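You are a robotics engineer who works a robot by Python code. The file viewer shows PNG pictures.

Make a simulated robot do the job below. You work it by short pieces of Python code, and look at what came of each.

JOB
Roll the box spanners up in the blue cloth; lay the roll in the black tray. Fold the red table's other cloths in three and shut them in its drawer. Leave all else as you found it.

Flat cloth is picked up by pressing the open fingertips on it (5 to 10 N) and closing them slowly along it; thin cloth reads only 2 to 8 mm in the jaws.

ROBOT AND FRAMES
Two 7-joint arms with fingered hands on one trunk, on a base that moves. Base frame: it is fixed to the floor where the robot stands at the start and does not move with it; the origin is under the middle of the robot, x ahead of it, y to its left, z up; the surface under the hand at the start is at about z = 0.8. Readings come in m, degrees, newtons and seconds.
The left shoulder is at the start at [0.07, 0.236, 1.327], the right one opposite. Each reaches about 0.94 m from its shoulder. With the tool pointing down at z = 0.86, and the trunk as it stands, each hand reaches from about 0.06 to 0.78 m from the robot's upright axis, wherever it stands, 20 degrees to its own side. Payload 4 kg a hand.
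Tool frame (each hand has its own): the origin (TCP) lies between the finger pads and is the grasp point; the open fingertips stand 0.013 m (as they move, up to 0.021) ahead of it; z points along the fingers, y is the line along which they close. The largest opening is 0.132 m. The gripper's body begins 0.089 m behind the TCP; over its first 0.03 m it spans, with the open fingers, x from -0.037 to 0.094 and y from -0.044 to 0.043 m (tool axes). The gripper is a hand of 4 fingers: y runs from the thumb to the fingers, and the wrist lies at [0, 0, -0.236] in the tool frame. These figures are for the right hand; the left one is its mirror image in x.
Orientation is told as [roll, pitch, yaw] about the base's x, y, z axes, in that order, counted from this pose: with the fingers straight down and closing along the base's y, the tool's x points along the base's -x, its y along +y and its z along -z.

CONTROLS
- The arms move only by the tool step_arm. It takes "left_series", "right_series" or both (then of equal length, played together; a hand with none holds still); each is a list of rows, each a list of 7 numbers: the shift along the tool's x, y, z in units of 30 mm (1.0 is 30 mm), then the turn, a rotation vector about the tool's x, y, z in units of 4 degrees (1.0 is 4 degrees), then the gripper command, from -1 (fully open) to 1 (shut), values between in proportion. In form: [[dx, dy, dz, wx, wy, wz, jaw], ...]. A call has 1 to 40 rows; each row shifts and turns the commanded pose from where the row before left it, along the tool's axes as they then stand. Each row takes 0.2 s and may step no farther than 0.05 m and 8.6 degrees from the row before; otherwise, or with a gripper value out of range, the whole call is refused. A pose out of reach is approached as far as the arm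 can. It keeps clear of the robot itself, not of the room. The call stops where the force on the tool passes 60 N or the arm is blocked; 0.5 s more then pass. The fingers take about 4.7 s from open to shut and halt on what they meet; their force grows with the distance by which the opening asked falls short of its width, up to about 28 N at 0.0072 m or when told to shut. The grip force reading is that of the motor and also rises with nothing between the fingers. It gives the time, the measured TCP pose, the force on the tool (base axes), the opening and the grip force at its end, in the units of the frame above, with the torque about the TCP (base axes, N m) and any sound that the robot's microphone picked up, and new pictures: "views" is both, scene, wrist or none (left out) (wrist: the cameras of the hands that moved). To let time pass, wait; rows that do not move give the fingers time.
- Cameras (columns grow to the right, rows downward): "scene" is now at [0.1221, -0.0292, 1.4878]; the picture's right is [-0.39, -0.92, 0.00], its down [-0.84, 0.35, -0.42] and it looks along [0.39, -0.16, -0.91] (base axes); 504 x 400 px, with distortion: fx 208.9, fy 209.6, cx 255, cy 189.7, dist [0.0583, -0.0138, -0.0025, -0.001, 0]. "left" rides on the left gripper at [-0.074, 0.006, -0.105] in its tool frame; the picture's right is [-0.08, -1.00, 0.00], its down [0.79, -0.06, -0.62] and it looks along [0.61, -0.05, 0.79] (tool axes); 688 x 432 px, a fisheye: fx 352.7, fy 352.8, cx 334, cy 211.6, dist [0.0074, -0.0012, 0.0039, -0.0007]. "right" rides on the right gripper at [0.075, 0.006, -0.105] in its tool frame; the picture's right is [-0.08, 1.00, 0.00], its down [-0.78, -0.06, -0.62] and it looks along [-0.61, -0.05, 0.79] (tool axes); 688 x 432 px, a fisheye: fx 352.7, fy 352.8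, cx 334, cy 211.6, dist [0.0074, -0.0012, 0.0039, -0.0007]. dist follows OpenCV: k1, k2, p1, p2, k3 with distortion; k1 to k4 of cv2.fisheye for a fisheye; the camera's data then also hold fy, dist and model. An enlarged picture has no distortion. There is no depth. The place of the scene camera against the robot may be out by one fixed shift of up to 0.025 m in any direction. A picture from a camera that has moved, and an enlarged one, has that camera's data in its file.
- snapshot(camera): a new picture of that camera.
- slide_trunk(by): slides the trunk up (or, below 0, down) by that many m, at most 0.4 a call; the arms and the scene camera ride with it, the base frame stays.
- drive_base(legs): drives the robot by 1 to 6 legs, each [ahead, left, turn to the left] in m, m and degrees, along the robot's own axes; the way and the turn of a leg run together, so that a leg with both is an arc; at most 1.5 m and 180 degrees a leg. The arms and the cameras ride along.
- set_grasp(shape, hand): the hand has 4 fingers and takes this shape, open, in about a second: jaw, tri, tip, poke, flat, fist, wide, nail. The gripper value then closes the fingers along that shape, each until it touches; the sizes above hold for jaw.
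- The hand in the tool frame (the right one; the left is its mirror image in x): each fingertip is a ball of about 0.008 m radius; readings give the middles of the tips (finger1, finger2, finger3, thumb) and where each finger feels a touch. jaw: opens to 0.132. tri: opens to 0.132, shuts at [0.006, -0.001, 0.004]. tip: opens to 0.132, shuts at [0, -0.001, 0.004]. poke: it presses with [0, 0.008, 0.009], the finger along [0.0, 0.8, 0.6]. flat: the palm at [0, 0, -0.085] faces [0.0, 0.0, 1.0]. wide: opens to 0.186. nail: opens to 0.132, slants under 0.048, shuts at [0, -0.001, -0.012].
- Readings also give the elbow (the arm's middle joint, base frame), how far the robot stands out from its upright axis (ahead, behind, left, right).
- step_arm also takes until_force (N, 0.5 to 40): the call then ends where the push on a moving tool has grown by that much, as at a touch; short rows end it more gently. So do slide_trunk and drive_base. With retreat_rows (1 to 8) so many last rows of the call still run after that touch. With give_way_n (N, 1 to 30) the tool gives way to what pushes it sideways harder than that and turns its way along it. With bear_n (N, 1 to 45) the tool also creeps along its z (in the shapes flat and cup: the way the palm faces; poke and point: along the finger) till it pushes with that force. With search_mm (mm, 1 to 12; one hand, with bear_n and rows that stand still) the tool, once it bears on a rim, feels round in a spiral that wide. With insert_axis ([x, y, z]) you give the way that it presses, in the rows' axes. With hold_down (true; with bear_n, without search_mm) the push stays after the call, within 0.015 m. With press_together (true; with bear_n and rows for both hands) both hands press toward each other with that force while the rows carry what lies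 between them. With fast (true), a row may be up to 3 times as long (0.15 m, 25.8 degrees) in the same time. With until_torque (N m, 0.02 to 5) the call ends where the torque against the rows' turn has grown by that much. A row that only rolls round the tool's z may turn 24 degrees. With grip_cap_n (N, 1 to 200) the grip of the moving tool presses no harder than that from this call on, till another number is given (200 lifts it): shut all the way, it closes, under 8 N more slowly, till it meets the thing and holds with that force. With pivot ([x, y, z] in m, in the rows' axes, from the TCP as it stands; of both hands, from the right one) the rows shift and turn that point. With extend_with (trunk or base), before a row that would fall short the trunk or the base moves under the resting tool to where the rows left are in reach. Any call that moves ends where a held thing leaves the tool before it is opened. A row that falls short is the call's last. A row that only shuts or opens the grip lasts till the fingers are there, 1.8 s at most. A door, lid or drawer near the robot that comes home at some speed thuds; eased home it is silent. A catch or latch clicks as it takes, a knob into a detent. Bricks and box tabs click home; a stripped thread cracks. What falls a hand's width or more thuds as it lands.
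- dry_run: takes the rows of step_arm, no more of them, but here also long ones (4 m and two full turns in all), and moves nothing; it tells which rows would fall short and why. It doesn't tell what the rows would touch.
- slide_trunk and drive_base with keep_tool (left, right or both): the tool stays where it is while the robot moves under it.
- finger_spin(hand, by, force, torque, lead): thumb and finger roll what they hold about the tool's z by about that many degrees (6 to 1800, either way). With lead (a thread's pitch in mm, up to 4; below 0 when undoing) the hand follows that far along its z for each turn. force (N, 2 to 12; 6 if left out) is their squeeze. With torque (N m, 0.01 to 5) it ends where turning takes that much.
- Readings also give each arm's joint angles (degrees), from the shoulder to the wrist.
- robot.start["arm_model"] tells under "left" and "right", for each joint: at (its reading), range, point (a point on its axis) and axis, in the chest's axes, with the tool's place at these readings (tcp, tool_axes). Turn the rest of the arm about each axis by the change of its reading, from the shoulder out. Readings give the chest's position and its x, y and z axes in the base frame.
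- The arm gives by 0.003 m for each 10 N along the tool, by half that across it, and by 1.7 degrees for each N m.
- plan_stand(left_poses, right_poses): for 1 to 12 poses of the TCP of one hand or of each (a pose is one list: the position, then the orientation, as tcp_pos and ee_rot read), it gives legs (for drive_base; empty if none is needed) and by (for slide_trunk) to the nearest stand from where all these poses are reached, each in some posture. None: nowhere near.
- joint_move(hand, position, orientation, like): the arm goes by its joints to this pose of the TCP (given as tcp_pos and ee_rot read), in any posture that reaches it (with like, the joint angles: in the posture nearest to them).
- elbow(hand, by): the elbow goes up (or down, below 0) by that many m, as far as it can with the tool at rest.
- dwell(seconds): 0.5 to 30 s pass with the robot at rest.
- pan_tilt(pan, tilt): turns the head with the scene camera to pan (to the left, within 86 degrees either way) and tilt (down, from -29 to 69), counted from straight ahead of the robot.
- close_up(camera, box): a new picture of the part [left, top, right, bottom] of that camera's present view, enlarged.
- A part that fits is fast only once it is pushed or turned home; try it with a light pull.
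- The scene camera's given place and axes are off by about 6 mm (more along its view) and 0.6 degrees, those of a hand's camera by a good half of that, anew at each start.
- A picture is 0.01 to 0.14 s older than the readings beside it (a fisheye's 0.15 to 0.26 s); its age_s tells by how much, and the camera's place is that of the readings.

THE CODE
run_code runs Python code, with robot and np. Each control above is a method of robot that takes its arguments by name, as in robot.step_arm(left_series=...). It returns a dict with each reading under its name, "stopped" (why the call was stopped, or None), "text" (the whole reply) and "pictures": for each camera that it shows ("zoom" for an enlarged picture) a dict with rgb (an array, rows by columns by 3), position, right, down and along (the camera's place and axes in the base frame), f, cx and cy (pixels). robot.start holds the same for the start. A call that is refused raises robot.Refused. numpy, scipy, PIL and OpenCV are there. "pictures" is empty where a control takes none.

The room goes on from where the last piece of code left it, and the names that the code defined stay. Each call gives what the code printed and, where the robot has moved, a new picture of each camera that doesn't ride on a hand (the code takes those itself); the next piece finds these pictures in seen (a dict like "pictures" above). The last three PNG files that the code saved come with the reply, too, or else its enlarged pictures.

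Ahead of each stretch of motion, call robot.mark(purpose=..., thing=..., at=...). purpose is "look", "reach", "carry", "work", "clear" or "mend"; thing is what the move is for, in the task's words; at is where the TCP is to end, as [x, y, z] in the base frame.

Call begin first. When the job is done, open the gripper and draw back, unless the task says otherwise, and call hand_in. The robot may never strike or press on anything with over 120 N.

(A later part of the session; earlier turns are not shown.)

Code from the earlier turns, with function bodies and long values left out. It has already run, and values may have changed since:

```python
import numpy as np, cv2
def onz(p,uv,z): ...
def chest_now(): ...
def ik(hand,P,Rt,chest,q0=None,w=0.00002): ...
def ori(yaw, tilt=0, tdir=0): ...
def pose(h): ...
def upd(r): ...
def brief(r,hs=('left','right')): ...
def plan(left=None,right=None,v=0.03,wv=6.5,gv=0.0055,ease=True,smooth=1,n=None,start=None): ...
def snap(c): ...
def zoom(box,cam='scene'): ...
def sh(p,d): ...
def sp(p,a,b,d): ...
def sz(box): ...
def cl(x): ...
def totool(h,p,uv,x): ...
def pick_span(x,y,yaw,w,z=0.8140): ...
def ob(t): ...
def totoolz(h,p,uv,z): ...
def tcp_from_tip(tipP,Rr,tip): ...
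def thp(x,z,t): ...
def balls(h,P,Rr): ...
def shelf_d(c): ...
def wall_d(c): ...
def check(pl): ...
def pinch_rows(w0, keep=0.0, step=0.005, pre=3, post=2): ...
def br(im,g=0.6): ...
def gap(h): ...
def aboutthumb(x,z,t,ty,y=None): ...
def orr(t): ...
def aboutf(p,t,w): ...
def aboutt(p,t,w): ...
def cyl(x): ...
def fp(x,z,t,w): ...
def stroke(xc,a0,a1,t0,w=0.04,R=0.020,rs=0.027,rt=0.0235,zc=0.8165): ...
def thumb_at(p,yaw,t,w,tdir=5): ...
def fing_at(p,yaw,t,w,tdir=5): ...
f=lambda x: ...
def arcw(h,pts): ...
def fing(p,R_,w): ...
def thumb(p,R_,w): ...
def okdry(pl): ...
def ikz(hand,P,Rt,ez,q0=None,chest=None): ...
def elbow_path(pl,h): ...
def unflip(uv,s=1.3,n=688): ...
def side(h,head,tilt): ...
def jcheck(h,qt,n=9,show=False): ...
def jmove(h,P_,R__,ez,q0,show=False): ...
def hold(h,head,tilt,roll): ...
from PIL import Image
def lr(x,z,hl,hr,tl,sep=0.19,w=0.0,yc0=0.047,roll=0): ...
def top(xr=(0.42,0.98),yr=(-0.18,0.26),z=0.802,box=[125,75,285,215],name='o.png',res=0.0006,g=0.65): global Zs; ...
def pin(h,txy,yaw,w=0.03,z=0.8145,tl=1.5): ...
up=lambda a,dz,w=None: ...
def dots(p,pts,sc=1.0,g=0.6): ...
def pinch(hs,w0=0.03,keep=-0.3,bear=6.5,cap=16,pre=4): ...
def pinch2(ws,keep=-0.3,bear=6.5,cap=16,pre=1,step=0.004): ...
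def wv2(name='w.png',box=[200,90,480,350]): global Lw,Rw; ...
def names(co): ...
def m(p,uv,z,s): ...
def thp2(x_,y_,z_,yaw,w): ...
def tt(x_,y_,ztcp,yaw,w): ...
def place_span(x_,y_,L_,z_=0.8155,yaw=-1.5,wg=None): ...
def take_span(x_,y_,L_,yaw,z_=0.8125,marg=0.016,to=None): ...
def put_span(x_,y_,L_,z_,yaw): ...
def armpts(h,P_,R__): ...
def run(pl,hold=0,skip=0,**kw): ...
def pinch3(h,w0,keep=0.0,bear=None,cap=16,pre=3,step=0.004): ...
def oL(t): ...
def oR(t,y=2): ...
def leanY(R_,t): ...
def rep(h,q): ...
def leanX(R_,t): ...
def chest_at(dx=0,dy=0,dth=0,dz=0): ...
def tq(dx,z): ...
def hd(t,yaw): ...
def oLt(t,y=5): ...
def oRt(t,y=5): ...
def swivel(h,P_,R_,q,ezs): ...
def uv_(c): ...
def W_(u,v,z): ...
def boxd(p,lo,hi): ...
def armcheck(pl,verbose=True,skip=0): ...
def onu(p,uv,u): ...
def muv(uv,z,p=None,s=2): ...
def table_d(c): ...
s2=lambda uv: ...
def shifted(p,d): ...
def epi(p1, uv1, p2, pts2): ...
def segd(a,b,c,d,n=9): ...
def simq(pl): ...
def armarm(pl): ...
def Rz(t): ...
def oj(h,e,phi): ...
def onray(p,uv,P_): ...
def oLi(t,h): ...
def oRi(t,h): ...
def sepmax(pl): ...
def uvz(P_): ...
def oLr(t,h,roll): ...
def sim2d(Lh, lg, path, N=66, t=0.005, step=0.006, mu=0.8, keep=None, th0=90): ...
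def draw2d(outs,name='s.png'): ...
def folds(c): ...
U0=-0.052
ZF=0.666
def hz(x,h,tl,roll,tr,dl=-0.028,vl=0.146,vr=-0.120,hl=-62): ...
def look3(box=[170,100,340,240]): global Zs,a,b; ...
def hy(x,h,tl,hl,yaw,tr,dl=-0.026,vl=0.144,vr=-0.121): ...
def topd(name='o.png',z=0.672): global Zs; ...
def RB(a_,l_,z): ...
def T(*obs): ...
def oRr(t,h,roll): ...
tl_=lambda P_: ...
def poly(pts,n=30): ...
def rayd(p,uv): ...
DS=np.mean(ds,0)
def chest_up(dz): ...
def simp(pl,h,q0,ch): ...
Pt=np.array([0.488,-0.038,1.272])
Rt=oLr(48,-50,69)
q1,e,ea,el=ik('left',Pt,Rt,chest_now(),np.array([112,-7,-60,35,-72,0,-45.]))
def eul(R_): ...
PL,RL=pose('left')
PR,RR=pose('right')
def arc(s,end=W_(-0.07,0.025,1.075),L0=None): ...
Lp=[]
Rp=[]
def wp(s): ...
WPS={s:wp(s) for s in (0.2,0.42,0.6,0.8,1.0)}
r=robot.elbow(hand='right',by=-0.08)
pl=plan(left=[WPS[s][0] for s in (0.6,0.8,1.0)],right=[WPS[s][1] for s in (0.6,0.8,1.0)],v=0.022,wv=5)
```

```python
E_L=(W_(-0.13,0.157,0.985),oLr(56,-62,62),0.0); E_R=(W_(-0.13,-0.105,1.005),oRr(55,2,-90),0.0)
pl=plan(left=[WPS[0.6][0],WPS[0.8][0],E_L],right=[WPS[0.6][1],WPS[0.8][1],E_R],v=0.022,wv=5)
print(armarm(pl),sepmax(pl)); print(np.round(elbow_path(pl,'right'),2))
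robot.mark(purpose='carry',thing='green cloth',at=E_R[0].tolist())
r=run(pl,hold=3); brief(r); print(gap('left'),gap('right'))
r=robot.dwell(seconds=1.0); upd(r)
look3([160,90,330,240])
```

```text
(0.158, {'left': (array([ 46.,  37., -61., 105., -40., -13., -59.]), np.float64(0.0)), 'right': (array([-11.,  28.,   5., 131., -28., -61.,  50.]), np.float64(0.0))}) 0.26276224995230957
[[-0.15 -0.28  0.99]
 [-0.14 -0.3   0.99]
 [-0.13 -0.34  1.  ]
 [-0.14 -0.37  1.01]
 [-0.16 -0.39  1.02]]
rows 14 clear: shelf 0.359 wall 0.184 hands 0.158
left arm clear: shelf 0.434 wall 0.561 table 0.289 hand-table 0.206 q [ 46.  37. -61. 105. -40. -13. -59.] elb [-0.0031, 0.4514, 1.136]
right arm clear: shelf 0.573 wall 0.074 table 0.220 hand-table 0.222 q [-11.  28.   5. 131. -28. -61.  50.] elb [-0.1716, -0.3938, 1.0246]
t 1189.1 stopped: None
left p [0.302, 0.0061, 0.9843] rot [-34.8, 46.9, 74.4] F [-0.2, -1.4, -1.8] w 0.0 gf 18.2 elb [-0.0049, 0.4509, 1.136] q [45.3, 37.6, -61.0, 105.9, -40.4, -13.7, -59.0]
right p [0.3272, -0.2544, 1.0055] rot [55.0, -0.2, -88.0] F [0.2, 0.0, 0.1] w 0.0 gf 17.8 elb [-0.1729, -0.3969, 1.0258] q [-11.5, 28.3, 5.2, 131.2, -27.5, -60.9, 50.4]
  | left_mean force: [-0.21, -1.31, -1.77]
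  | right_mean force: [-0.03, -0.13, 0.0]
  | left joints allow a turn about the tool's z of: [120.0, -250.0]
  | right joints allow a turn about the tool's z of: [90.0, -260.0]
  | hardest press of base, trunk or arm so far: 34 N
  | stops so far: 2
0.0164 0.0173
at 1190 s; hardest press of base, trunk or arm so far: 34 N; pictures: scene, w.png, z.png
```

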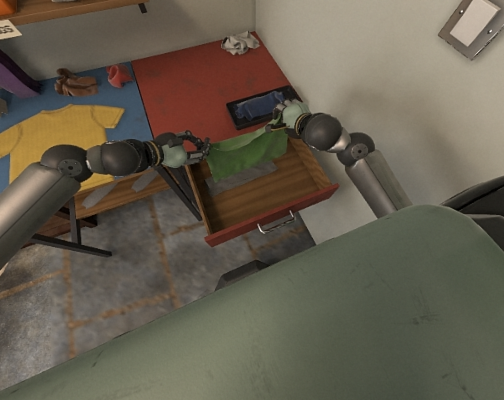

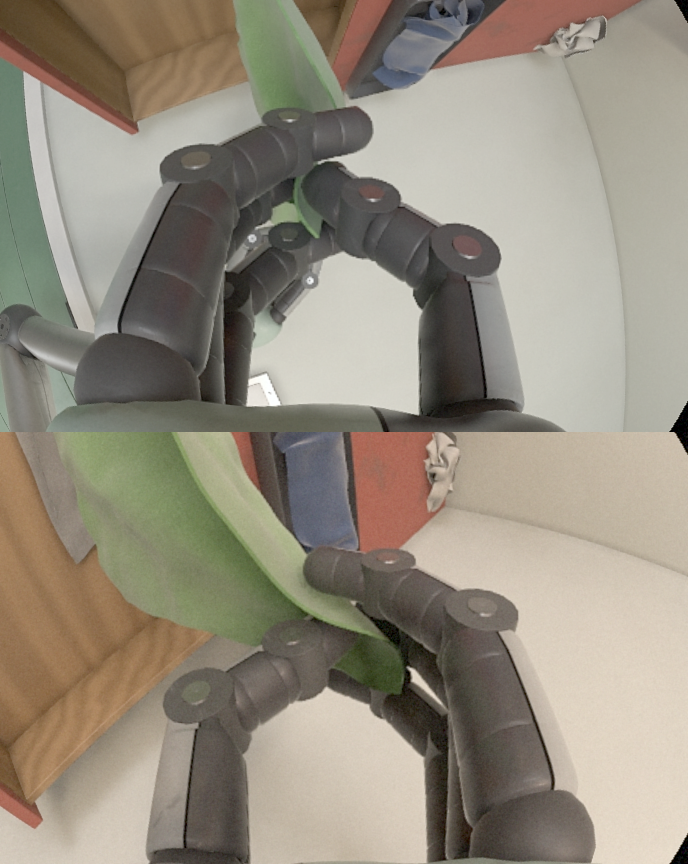

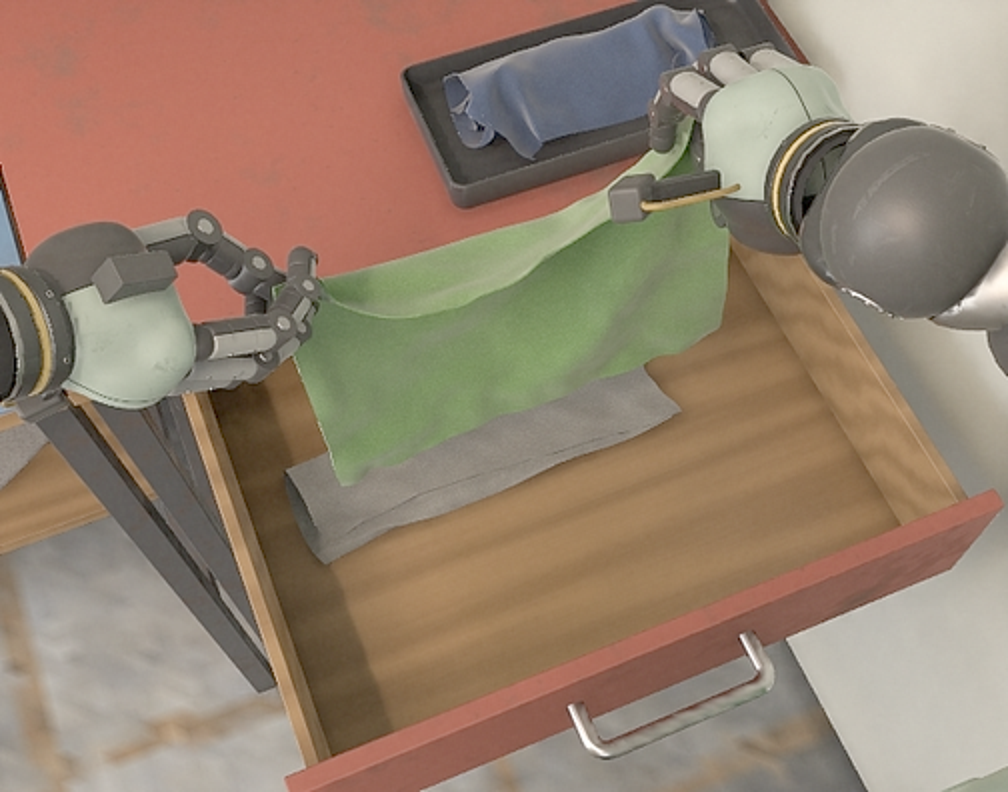

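```python
Lw=zoom([100,0,500,60],'left'); Rw=zoom([0,0,330,260],'right')
Image.fromarray(np.hstack([br(Lw['rgb']),br(Rw['rgb'])])).save('w.png')
Z5=zoom([195,115,300,195],'scene'); Image.fromarray(br(Z5['rgb'])).resize((1008,792)).save('z2.png')
```

```text
at 1190 s; hardest press of base, trunk or arm so far: 34 N; pictures: w.png, z2.png
```

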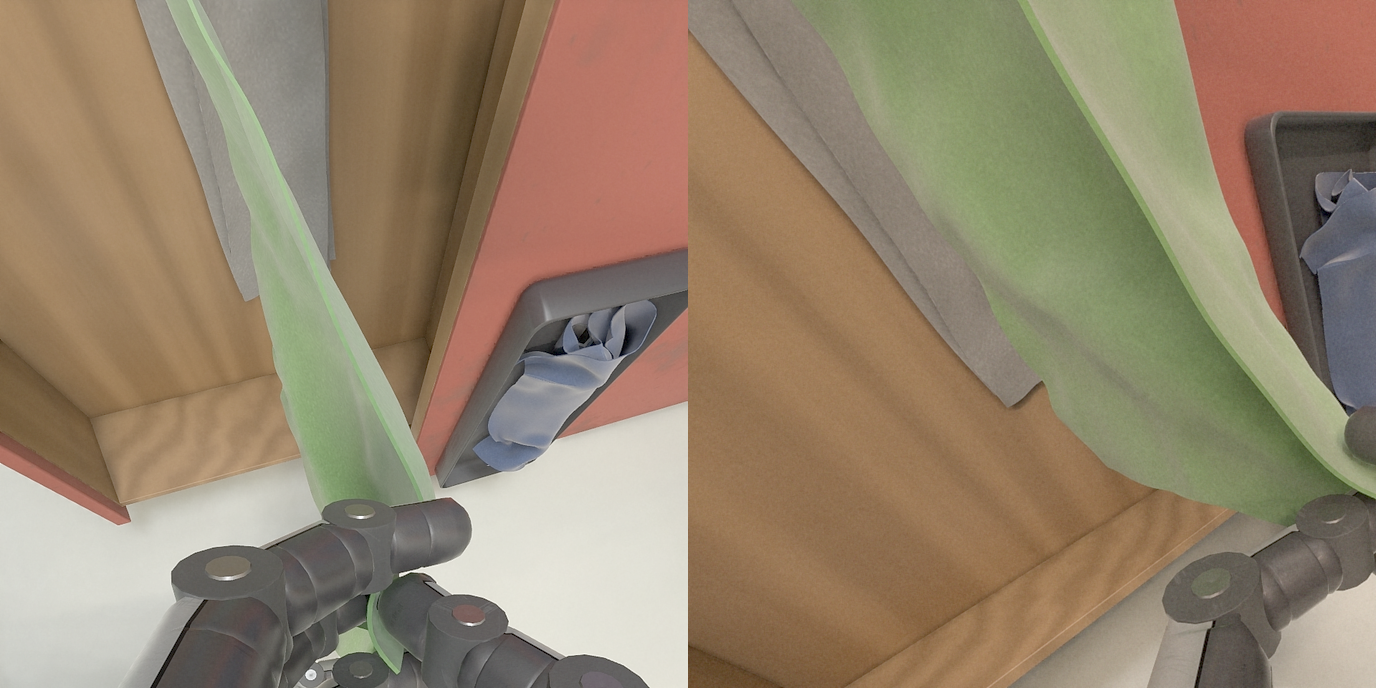

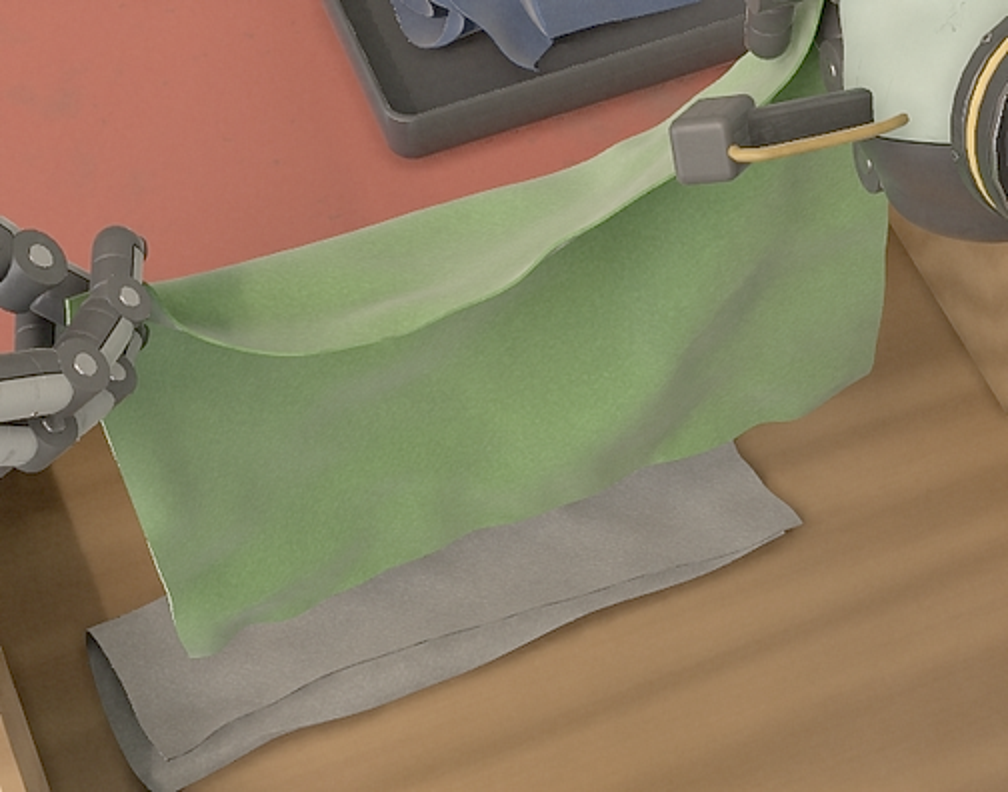

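```python
Z5c=shifted(Z5,DS)
lb=poly([(160,0),(205,85),(250,210),(252,260),(272,340),(283,385),(282,410),(305,470)])
for p in [(190,657),(300,610),(480,530),(650,467),(800,419),(872,372)]:
    X=epi(Z5c,(p[0]/2,p[1]/2),Lw,lb); print(p,uvz(np.array(X[0])),X[1:], uvz(onu(Z5c,(p[0]/2,p[1]/2),-0.125)))
print('BR corner',T((Z5c,(436,186)),(Rw,(1107-688,466))),T((Z5c,(400,209.5)),(Rw,(1057-688,415))))
top=poly([(1020-688,0),(1130-688,195),(1230-688,350),(1320-688,465)])
for p in [(300,356),(420,325),(520,280),(620,205)]:
    X=epi(Z5c,(p[0]/2,p[1]/2),Rw,top); print('top',p,uvz(np.array(X[0])),X[1:])
print('grey', [uvz(onz(Z5c,(p[0]/2,p[1]/2),0.67)) for p in [(802,523),(160,791),(88,632)]], U0, ZF)
```

```text
Traceback (most recent call last):
  File "code450", line 4, in <module>
    X=epi(Z5c,(p[0]/2,p[1]/2),Lw,lb); print(p,uvz(np.array(X[0])),X[1:], uvz(onu(Z5c,(p[0]/2,p[1]/2),-0.125)))
                                                                             ~~~^^^^^^^^^^^^^^^^^^^^^^^^^^^^
  File "code333", line 4, in onu
    c,d=rayd(p,uv); s=(u-(c-OT)@UX)/(d@UX); return c+d*s
    ^^^
ValueError: too many values to unpack (expected 2)
at 1190 s; hardest press of base, trunk or arm so far: 34 N; pictures: none, as the robot has not moved
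```

```python
import cv2
def rayd(p,uv):
    fx=p['f']; fy=p.get('fy',fx); K=np.array([[fx,0,p['cx']],[0,fy,p['cy']],[0,0,1.]]); pt=np.array([[uv]],float)
    if p.get('dist') is not None and np.any(p['dist']):
        if 'fish' in str(p.get('model','')): xy=cv2.fisheye.undistortPoints(pt,K,np.array(p['dist'],float))[0,0]
        else: xy=cv2.undistortPoints(pt,K,np.array(p['dist'],float))[0,0]
    else: xy=np.array([(uv[0]-p['cx'])/fx,(uv[1]-p['cy'])/fy])
    d=np.array(p['along'])+np.array(p['right'])*xy[0]+np.array(p['down'])*xy[1]
    return np.array(p['position'],float),d/np.linalg.norm(d)
for p in [(190,657),(300,610),(480,530),(650,467),(800,419),(872,372)]:
    X=epi(Z5c,(p[0]/2,p[1]/2),Lw,lb); print(p,uvz(np.array(X[0])),X[1:], uvz(onu(Z5c,(p[0]/2,p[1]/2),-0.125)))
print('BR corner',T((Z5c,(436,186)),(Rw,(1107-688,466))),T((Z5c,(400,209.5)),(Rw,(1057-688,415))))
top=poly([(1020-688,0),(1130-688,195),(1230-688,350),(1320-688,465)])
for p in [(300,356),(420,325),(520,280),(620,205)]:
    X=epi(Z5c,(p[0]/2,p[1]/2),Rw,top); print('top',p,uvz(np.array(X[0])),X[1:])
print('grey', [uvz(onz(Z5c,(p[0]/2,p[1]/2),0.67)) for p in [(802,523),(160,791),(88,632)]], U0, ZF)
print('grey tri',T((Lw,(246,301)),(Rw,(1008-688,407))))
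```

```text
(190, 657) [-0.15   0.161  0.802] (0.012, array([160.,   0.])) [-0.125  0.168  0.736]
(300, 610) [-0.137  0.118  0.763] (0.0, array([172.,  23.])) [-0.125  0.117  0.742]
(480, 530) [-0.126  0.033  0.757] (0.0, array([251., 224.])) [-0.125  0.033  0.755]
(650, 467) [-0.132 -0.044  0.768] (0.0, array([273., 343.])) [-0.125 -0.047  0.756]
(800, 419) [-0.138 -0.112  0.774] (0.0, array([282., 405.])) [-0.125 -0.121  0.751]
(872, 372) [-0.138 -0.144  0.791] (0.0, array([294., 441.])) [-0.125 -0.154  0.769]
BR corner (array([-0.133, -0.151,  0.784]), 0.0032) (array([-0.137, -0.116,  0.771]), 0.0027)
top (300, 356) [-0.408  0.143  1.308] (0.0, array([617., 446.]))
top (420, 325) [-0.362  0.115  1.243] (0.0007, array([632., 465.]))
top (520, 280) [-0.129  0.011  0.92 ] (0.0007, array([332.,   0.]))
top (620, 205) [-0.17  -0.008  0.998] (0.0004, array([332.,   0.]))
grey [array([-0.134, -0.127,  0.67 ]), array([-0.148,  0.201,  0.67 ]), array([-0.057,  0.208,  0.67 ])] -0.052 0.666
grey tri (array([-0.137, -0.132,  0.668]), 0.0003)
at 1190 s; hardest press of base, trunk or arm so far: 34 N; pictures: none, as the robot has not moved
```

```python
U0=-0.150
def hg(x,h,tl,yaw,tr,dl=-0.010,vl=0.139,vr=-0.133,hl=-62,hr=0):
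    return (W_(U0-x,vl,ZF+h+dl),ori(yaw,tl,hl),0.0),(W_(U0-x,vr,ZF+h),oRi(tr,hr),0.0)
S1=[hg(-0.003,0.262,54,90,50),hg(0.0,0.232,52,90,47),hg(0.035,0.203,50,90,44),hg(0.10,0.162,48,90,40)]
S2=[hg(0.05,0.115,44,88,37),hg(0.003,0.072,36,80,33,dl=-0.004)]
S3=[hg(0.04,0.05,26,62,27,dl=0),hg(0.068,0.032,20,48,22,dl=0.004)]
for S in (S1,S1+S2,S1+S2+S3):
    pl=plan(left=[w[0] for w in S],right=[w[1] for w in S],v=0.02)
    print(check(pl),armarm(pl),okdry(pl)); armcheck(pl)
print(np.round(elbow_path(pl,'right'),2))
```

```text
rows 14 clear: shelf 0.484 wall 0.158 hands 0.174
(np.float64(0.4839972259482765), np.float64(0.15754154310958418), np.float64(0.17352891950867758)) (0.174, {'left': (array([ 30.,  35., -73., 104., -24., -24., -75.]), np.float64(0.0)), 'right': (array([-32.,  29.,   2., 123., -12., -50.,  40.]), np.float64(0.0))}) True
left arm clear: shelf 0.517 wall 0.554 table 0.127 hand-table 0.056 q [ 30.  35. -73. 104. -24. -24. -75.] elb [-0.0651, 0.4309, 1.073]
right arm clear: shelf 0.656 wall 0.068 table 0.153 hand-table 0.063 q [-32.  29.   2. 123. -12. -50.  40.] elb [-0.2779, -0.4082, 1.0566]
rows 21 clear: shelf 0.484 wall 0.157 hands 0.167
(np.float64(0.4839972259482765), np.float64(0.15650675946978454), np.float64(0.1667182741856884)) (0.167, {'left': (array([ 42.,  20., -77.,  72., -34., -18., -83.]), np.float64(0.0)), 'right': (array([ -8.,  24.,  -5.,  95., -18., -50.,  38.]), np.float64(0.0))}) True
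left arm clear: shelf 0.517 wall 0.528 table 0.081 hand-table 0.000 q [ 42.  20. -77.  72. -34. -18. -83.] elb [0.0155, 0.3498, 1.0823]
right arm clear: shelf 0.656 wall 0.068 table 0.099 hand-table 0.061 q [ -8.  24.  -5.  95. -18. -50.  38.] elb [-0.1612, -0.3664, 1.0104]
rows 26 clear: shelf 0.484 wall 0.155 hands 0.154
(np.float64(0.4839972259482765), np.float64(0.15471410186481355), np.float64(0.15437983496363042)) (0.154, {'left': (array([ 48.,  14., -91.,  73., -43., -28., -97.]), np.float64(0.0)), 'right': (array([-11.,  22.,  -1.,  94., -29., -56.,  42.]), np.float64(0.0))}) True
left arm clear: shelf 0.517 wall 0.487 table 0.081 hand-table 0.002 q [ 48.  14. -91.  73. -43. -28. -97.] elb [0.0456, 0.3164, 1.099]
right arm clear: shelf 0.656 wall 0.068 table 0.061 hand-table 0.027 q [-11.  22.  -1.  94. -28. -56.  42.] elb [-0.1802, -0.3582, 1.0076]
[[-0.17 -0.4   1.03]
 [-0.19 -0.4   1.03]
 [-0.2  -0.4   1.03]
 [-0.22 -0.4   1.04]
 [-0.26 -0.41  1.05]
 [-0.26 -0.4   1.05]
 [-0.21 -0.39  1.02]
 [-0.17 -0.37  1.01]
 [-0.18 -0.36  1.01]]
at 1190 s; hardest press of base, trunk or arm so far: 34 N; pictures: scene
```

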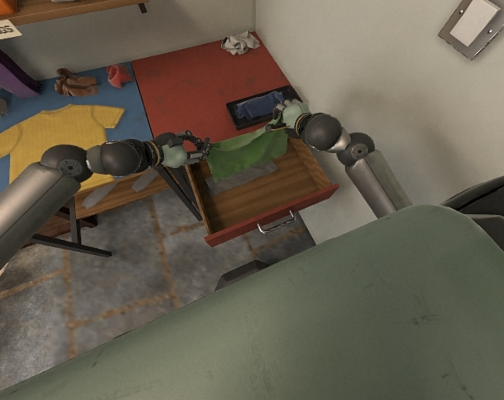

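```python
S=S1[:1]+[hg(-0.002,0.244,53,90,48)]
pl=plan(left=[w[0] for w in S],right=[w[1] for w in S],v=0.018)
robot.mark(purpose='work',thing='green cloth',at=S[-1][1][0].tolist())
r=run(pl,hold=2); brief(r); print(gap('left'),gap('right'))
Lw=zoom([100,0,500,60],'left'); Rw=zoom([0,0,330,260],'right')
Image.fromarray(np.hstack([br(Lw['rgb']),br(Rw['rgb'])])).save('w.png')
Z5=zoom([195,120,315,215],'scene'); Image.fromarray(br(Z5['rgb'])).resize((1008,792)).save('z2.png')
```

```text
rows 8 clear: shelf 0.484 wall 0.159 hands 0.174
left arm clear: shelf 0.517 wall 0.564 table 0.210 hand-table 0.126 q [ 40.  33. -66.  98. -34. -15. -67.] elb [-0.0135, 0.4262, 1.1046]
right arm clear: shelf 0.656 wall 0.068 table 0.221 hand-table 0.175 q [-16.  29.   3. 121. -19. -55.  44.] elb [-0.1982, -0.4007, 1.0301]
t 1192.5 stopped: None
left p [0.2858, -0.0123, 0.9] rot [-31.8, 45.1, 76.5] F [-0.2, -1.2, -1.5] w 0.0 gf 18.1 elb [-0.015, 0.427, 1.104] q [40.0, 33.5, -65.9, 99.0, -33.9, -15.4, -67.4]
right p [0.3117, -0.2822, 0.9095] rot [47.9, 0.0, -89.9] F [0.1, 0.1, 0.3] w 0.0 gf 18.2 elb [-0.201, -0.399, 1.0291] q [-16.8, 28.4, 2.9, 121.9, -19.0, -55.0, 43.8]
  | left_mean force: [-0.25, -1.25, -1.6]
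  | right_mean force: [0.0, 0.11, 0.3]
  | left joints allow a turn about the tool's z of: [140.0, -270.0]
  | right joints allow a turn about the tool's z of: [90.0, -260.0]
  | hardest press of base, trunk or arm so far: 34 N
  | stops so far: 2
0.0164 0.0173
at 1193 s; hardest press of base, trunk or arm so far: 34 N; pictures: scene, w.png, z2.png
```

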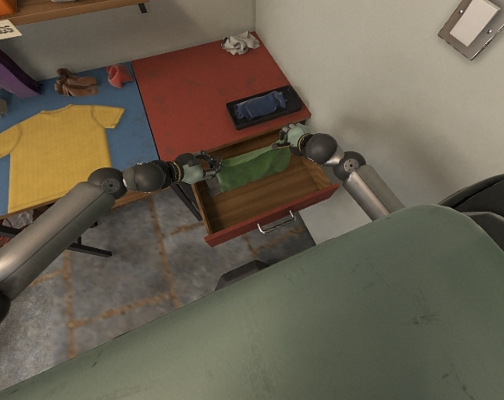

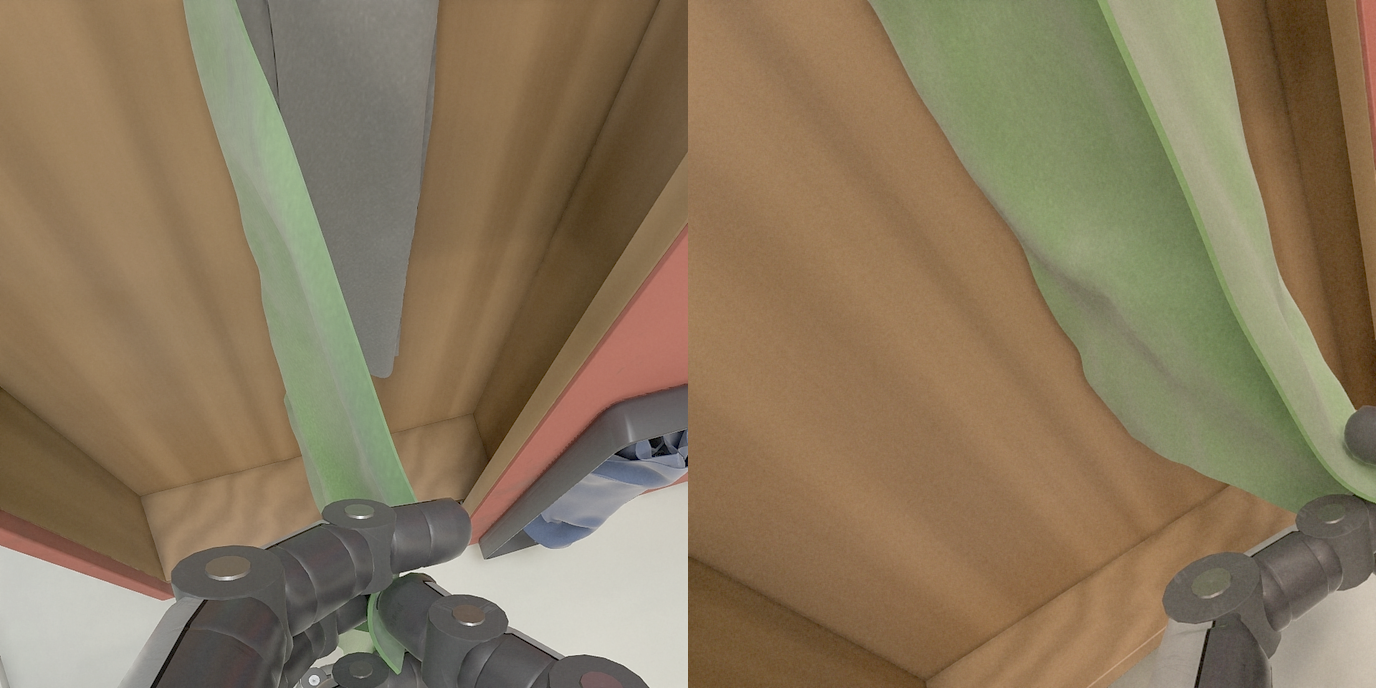

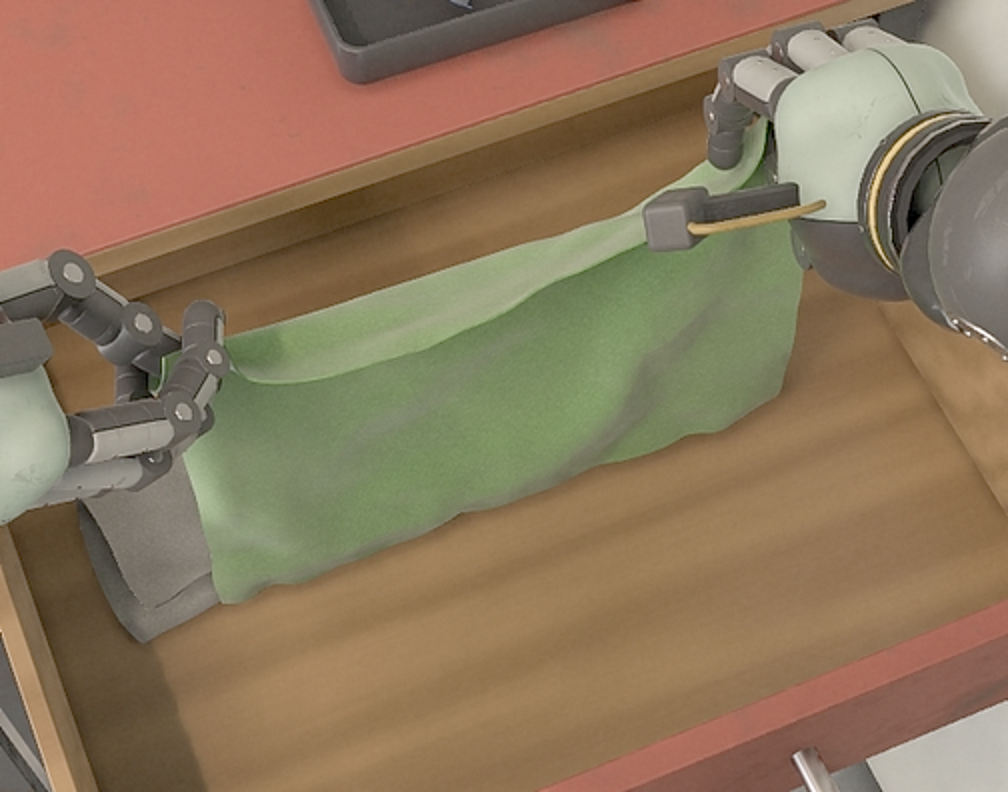

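```python
S=[hg(0.012,0.226,52,90,47),hg(0.045,0.198,50,90,44),hg(0.098,0.160,48,90,40)]
pl=plan(left=[w[0] for w in S],right=[w[1] for w in S],v=0.014)
robot.mark(purpose='work',thing='green cloth',at=S[-1][1][0].tolist())
r=run(pl,hold=2); brief(r); print(gap('left'),gap('right'))
def lay3():
    global Lw,Rw,Z5
    Lw=zoom([100,0,500,60],'left'); Rw=zoom([0,0,330,260],'right')
    Image.fromarray(np.hstack([br(Lw['rgb']),br(Rw['rgb'])])).save('w.png')
    Z5=zoom([195,130,325,232],'scene'); Image.fromarray(br(Z5['rgb'])).resize((1008,792)).save('z2.png')
lay3()
```

```text
rows 12 clear: shelf 0.521 wall 0.158 hands 0.175
left arm clear: shelf 0.532 wall 0.554 table 0.125 hand-table 0.054 q [ 30.  35. -73. 104. -24. -24. -75.] elb [-0.065, 0.4295, 1.0723]
right arm clear: shelf 0.671 wall 0.071 table 0.151 hand-table 0.062 q [-32.  28.   2. 122. -12. -50.  39.] elb [-0.2766, -0.406, 1.0543]
t 1196.0 stopped: None
left p [0.1862, -0.0221, 0.8163] rot [-27.5, 40.9, 79.5] F [-0.2, -0.9, -1.3] w 0.0 gf 17.7 elb [-0.066, 0.4302, 1.0718] q [29.3, 35.1, -72.7, 104.0, -23.6, -24.4, -75.5]
right p [0.2136, -0.2925, 0.8256] rot [40.1, 0.3, -90.0] F [0.3, -0.2, 0.5] w 0.0 gf 17.7 elb [-0.277, -0.4081, 1.0561] q [-31.9, 28.8, 2.1, 122.2, -11.6, -49.1, 39.9]
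  | left_mean force: [-0.18, -0.89, -1.39]
  | right_mean force: [0.23, -0.08, 0.46]
  | left joints allow a turn about the tool's z of: [130.0, -280.0]
  | right joints allow a turn about the tool's z of: [110.0, -250.0]
  | hardest press of base, trunk or arm so far: 34 N
  | stops so far: 2
0.0164 0.0173
at 1196 s; hardest press of base, trunk or arm so far: 34 N; pictures: scene, w.png, z2.png
```

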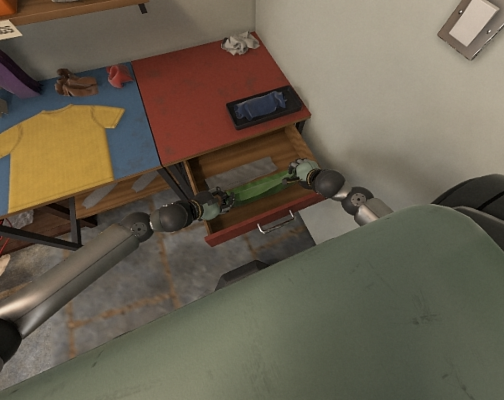

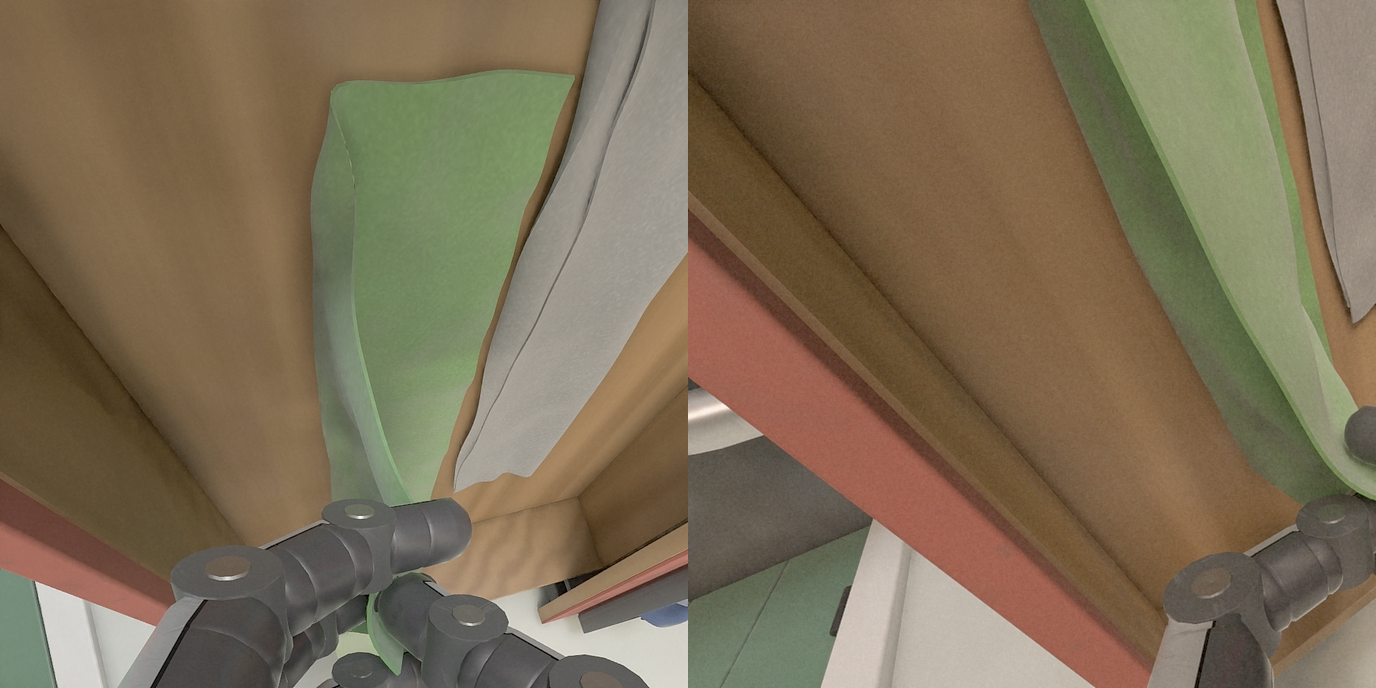

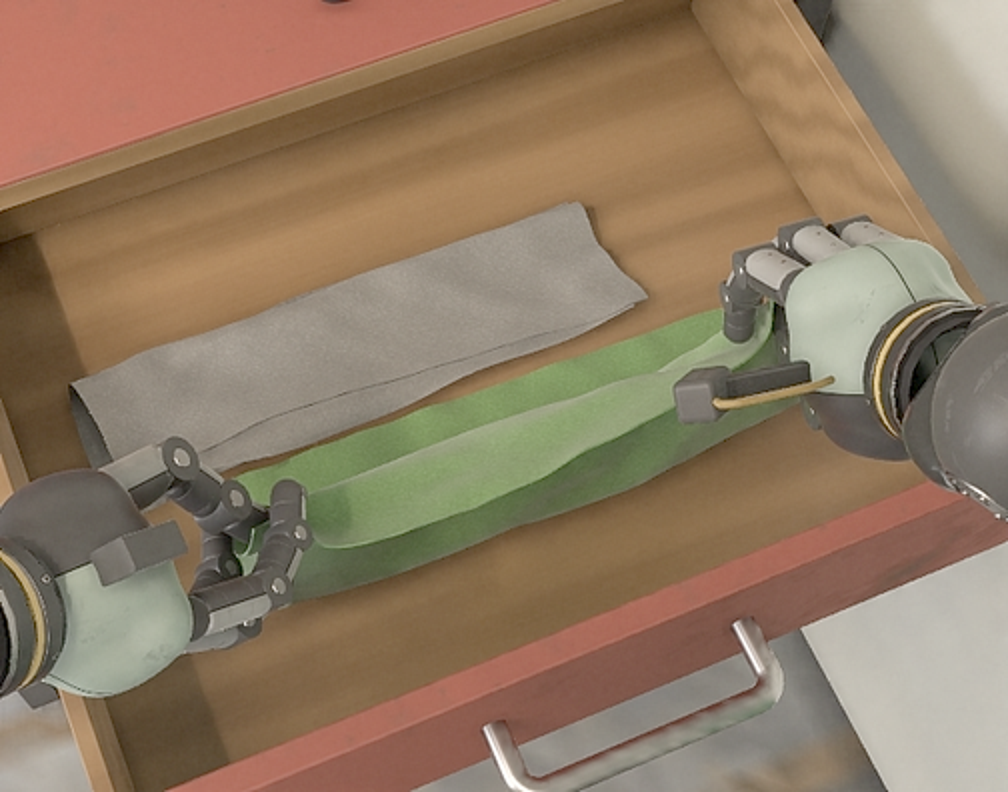

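```python
Z5c=shifted(Z5,DS)
print('far edge L',[uvz(onz(Lw,p,0.669)) for p in [(574,76),(525,210),(480,370),(435,495)]])
print('bend L',[uvz(onz(Lw,p,0.678)) for p in [(332,92),(312,200),(315,340),(330,490)]])
print('bend R',[uvz(onz(Rw,(p[0]-688,p[1]),0.678)) for p in [(1030,5),(1135,255),(1200,375),(1250,468),(1305,505)]])
print('far edge S',[uvz(onz(Z5c,(p[0]/2,p[1]/2),0.669)) for p in [(240,473),(420,410),(600,350),(720,310)]])
print('bend S',[uvz(onz(Z5c,(p[0]/2,p[1]/2),0.676)) for p in [(300,600),(480,545),(650,482),(800,405)]])
```

```text
far edge L [array([-0.153,  0.153,  0.669]), array([-0.155,  0.115,  0.669]), array([-0.152,  0.026,  0.669]), array([-0.158, -0.132,  0.669])]
bend L [array([-0.232,  0.162,  0.678]), array([-0.24 ,  0.137,  0.678]), array([-0.246,  0.082,  0.678]), array([-0.252, -0.056,  0.678])]
bend R [array([-0.245,  0.002,  0.678]), array([-0.249, -0.068,  0.678]), array([-0.245, -0.123,  0.678]), array([-0.24 , -0.185,  0.678]), array([-0.214, -0.233,  0.678])]
far edge S [array([-0.148,  0.136,  0.669]), array([-0.15 ,  0.027,  0.669]), array([-0.154, -0.086,  0.669]), array([-0.157, -0.163,  0.669])]
bend S [array([-0.235,  0.131,  0.676]), array([-0.243,  0.029,  0.676]), array([-0.245, -0.074,  0.676]), array([-0.235, -0.174,  0.676])]
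at 1196 s; hardest press of base, trunk or arm so far: 34 N; pictures: none, as the robot has not moved
```

```python
S=[hg(0.058,0.128,42,84,38,dl=-0.007),hg(0.022,0.095,34,75,35,dl=-0.004),hg(0.003,0.070,28,66,33,dl=-0.002)]
pl=plan(left=[w[0] for w in S],right=[w[1] for w in S],v=0.014)
print(armcheck(pl),okdry(pl))
```

```text
left arm clear: shelf 0.503 wall 0.508 table 0.096 hand-table 0.021 q [ 47.  16. -81.  69. -41. -21. -90.] elb [0.0417, 0.3281, 1.1005]
right arm clear: shelf 0.672 wall 0.070 table 0.097 hand-table 0.061 q [ -8.  24.  -5.  94. -17. -49.  38.] elb [-0.1607, -0.367, 1.0106]
0.06957918191209975 True
at 1196 s; hardest press of base, trunk or arm so far: 34 N; pictures: scene
```

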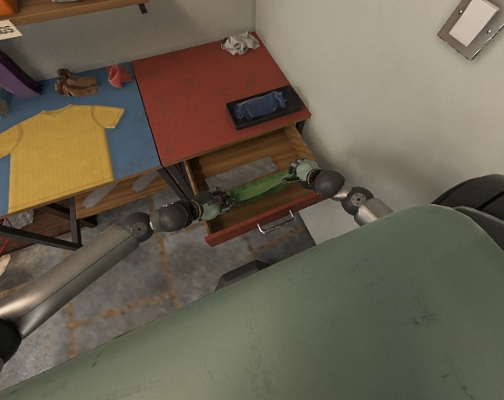

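```python
robot.mark(purpose='work',thing='green cloth',at=S[-1][1][0].tolist())
r=run(pl,hold=2); brief(r); print(gap('left'),gap('right')); lay3()
```

```text
rows 12 clear: shelf 0.545 wall 0.157 hands 0.161
left arm clear: shelf 0.503 wall 0.508 table 0.096 hand-table 0.021 q [ 47.  16. -81.  69. -41. -21. -90.] elb [0.0417, 0.3281, 1.1005]
right arm clear: shelf 0.672 wall 0.070 table 0.097 hand-table 0.061 q [ -8.  24.  -5.  94. -17. -49.  38.] elb [-0.1607, -0.367, 1.0106]
t 1199.8 stopped: None
left p [0.2818, -0.012, 0.7328] rot [-22.4, 16.7, 63.0] F [-0.2, -1.4, -1.2] w 0.0 gf 18.2 elb [0.041, 0.3299, 1.1] q [46.8, 15.9, -81.1, 70.1, -41.2, -22.2, -89.2]
right p [0.307, -0.2839, 0.736] rot [32.9, -0.4, -89.9] F [0.1, 1.0, 0.7] w 0.0 gf 17.9 elb [-0.1629, -0.368, 1.011] q [-8.6, 24.0, -5.5, 95.2, -16.9, -50.0, 37.7]
  | left_mean force: [-0.12, -1.21, -1.4]
  | right_mean force: [0.24, 0.88, 0.71]
  | left joints allow a turn about the tool's z of: [130.0, -200.0]
  | right joints allow a turn about the tool's z of: [90.0, -300.0]
  | hardest press of base, trunk or arm so far: 34 N
  | stops so far: 2
0.0164 0.0173
at 1200 s; hardest press of base, trunk or arm so far: 34 N; pictures: scene, w.png, z2.png
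```

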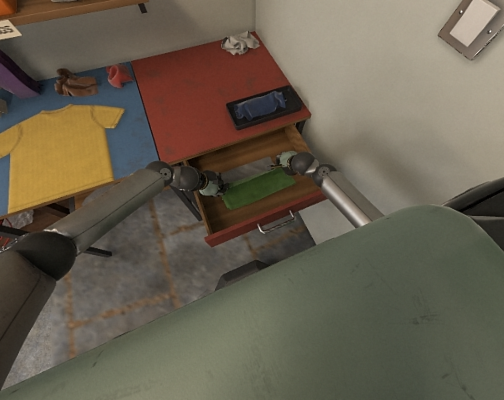

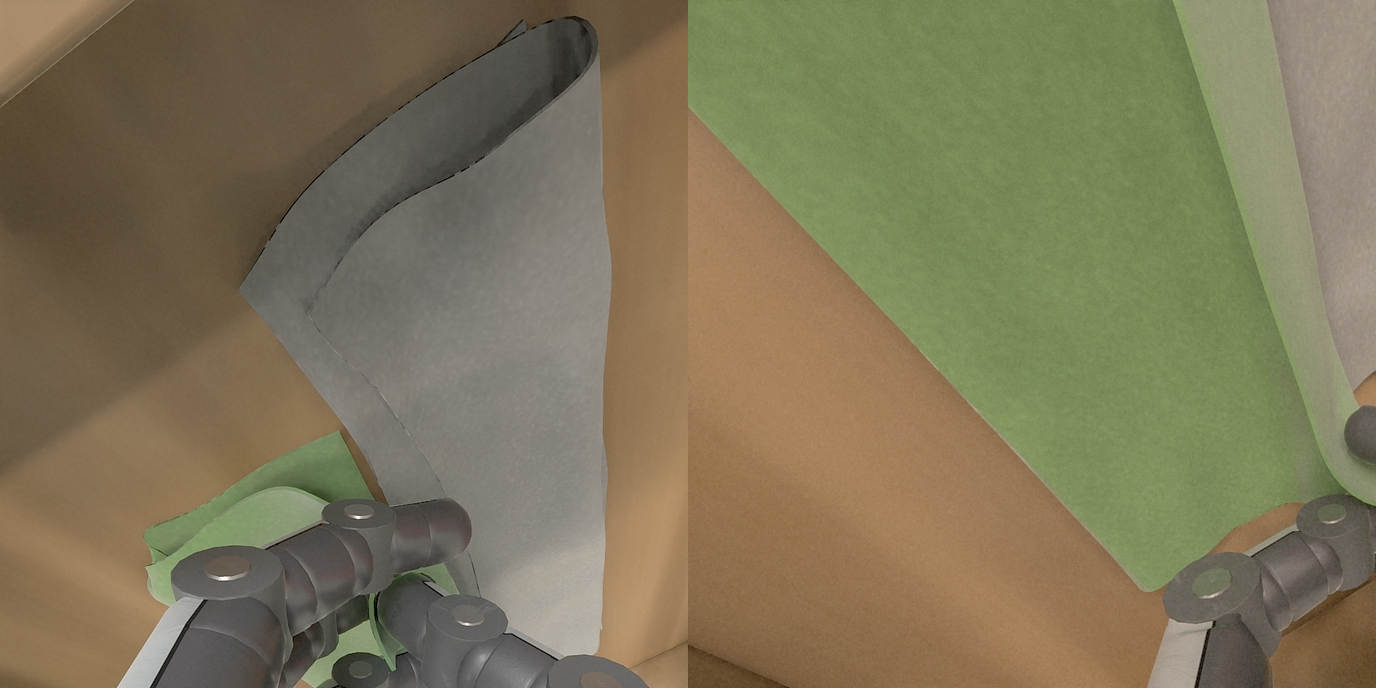

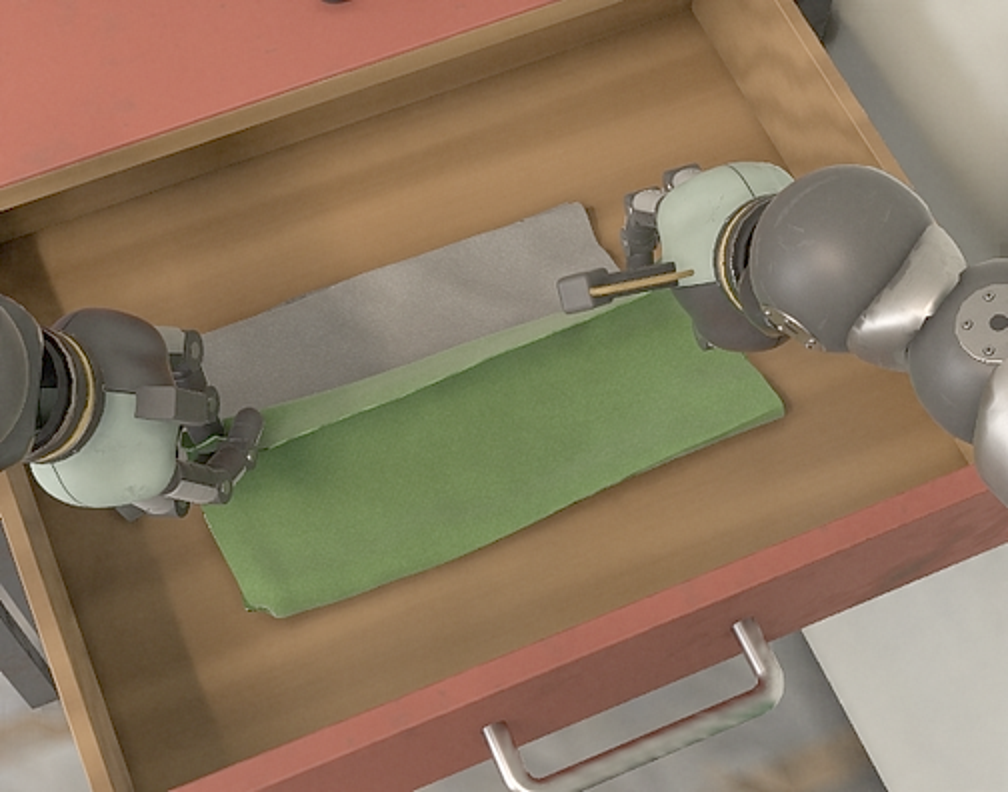

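```python
Z5c=shifted(Z5,DS)
print('crease S',[uvz(onz(Z5c,(p[0]/2,p[1]/2),0.671)) for p in [(250,610),(280,616),(480,548),(650,468),(783,415)]])
print('crease R',[uvz(onz(Rw,(p[0]-688,p[1]),0.671)) for p in [(690,108),(920,345),(1145,590)]])
S=[hg(0.036,0.054,23,56,27,dl=0.0,vl=0.139,vr=-0.134),hg(0.066,0.030,18,46,22,dl=0.004,vl=0.139,vr=-0.135)]
pl=plan(left=[w[0] for w in S],right=[w[1] for w in S],v=0.012)
print(armcheck(pl),okdry(pl))
```

```text
crease S [array([-0.228,  0.158,  0.671]), array([-0.237,  0.144,  0.671]), array([-0.243,  0.028,  0.671]), array([-0.235, -0.079,  0.671]), array([-0.234, -0.164,  0.671])]
crease R [array([-0.242, -0.028,  0.671]), array([-0.239, -0.071,  0.671]), array([-0.236, -0.172,  0.671])]
left arm clear: shelf 0.502 wall 0.482 table 0.083 hand-table 0.015 q [ 48.  12. -91.  71. -45. -28. -98.] elb [0.0498, 0.3058, 1.1006]
right arm clear: shelf 0.671 wall 0.097 table 0.060 hand-table 0.029 q [-11.  22.  -1.  93. -28. -55.  42.] elb [-0.1779, -0.3587, 1.0075]
0.06001885396247842 True
at 1200 s; hardest press of base, trunk or arm so far: 34 N; pictures: scene
```

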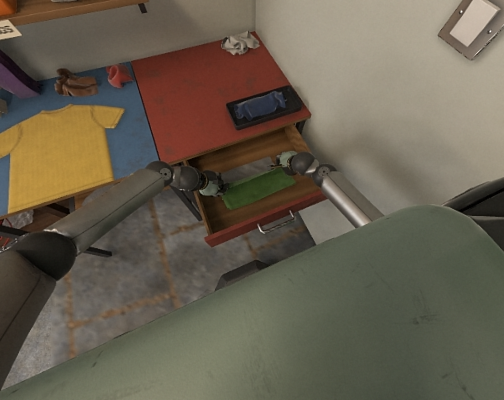

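```python
robot.mark(purpose='work',thing='green cloth',at=S[-1][1][0].tolist())
r=run(pl,hold=2); brief(r); print(gap('left'),gap('right')); lay3()
```

```text
rows 9 clear: shelf 0.544 wall 0.153 hands 0.155
left arm clear: shelf 0.502 wall 0.482 table 0.083 hand-table 0.015 q [ 48.  12. -91.  71. -45. -28. -98.] elb [0.0498, 0.3058, 1.1006]
right arm clear: shelf 0.671 wall 0.097 table 0.060 hand-table 0.029 q [-11.  22.  -1.  93. -28. -55.  42.] elb [-0.1779, -0.3587, 1.0075]
t 1202.1 stopped: None
left p [0.2179, -0.0187, 0.7001] rot [-17.4, 5.2, 45.1] F [0.1, -1.5, -1.3] w 0.0 gf 18.0 elb [0.049, 0.3092, 1.1011] q [48.4, 12.3, -91.0, 72.3, -45.0, -28.7, -97.9]
right p [0.2446, -0.291, 0.6955] rot [22.1, 0.1, -90.3] F [0.2, 1.7, 0.9] w 0.0 gf 18.6 elb [-0.181, -0.3589, 1.008] q [-11.6, 21.7, -0.9, 93.9, -27.5, -55.3, 41.7]
  | left_mean force: [-0.04, -1.51, -1.27]
  | right_mean force: [0.11, 1.52, 0.82]
  | left joints allow a turn about the tool's z of: [120.0, -220.0]
  | right joints allow a turn about the tool's z of: [100.0, -310.0]
  | hardest press of base, trunk or arm so far: 34 N
  | stops so far: 2
0.0164 0.0173
at 1202 s; hardest press of base, trunk or arm so far: 34 N; pictures: scene, w.png, z2.png
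```

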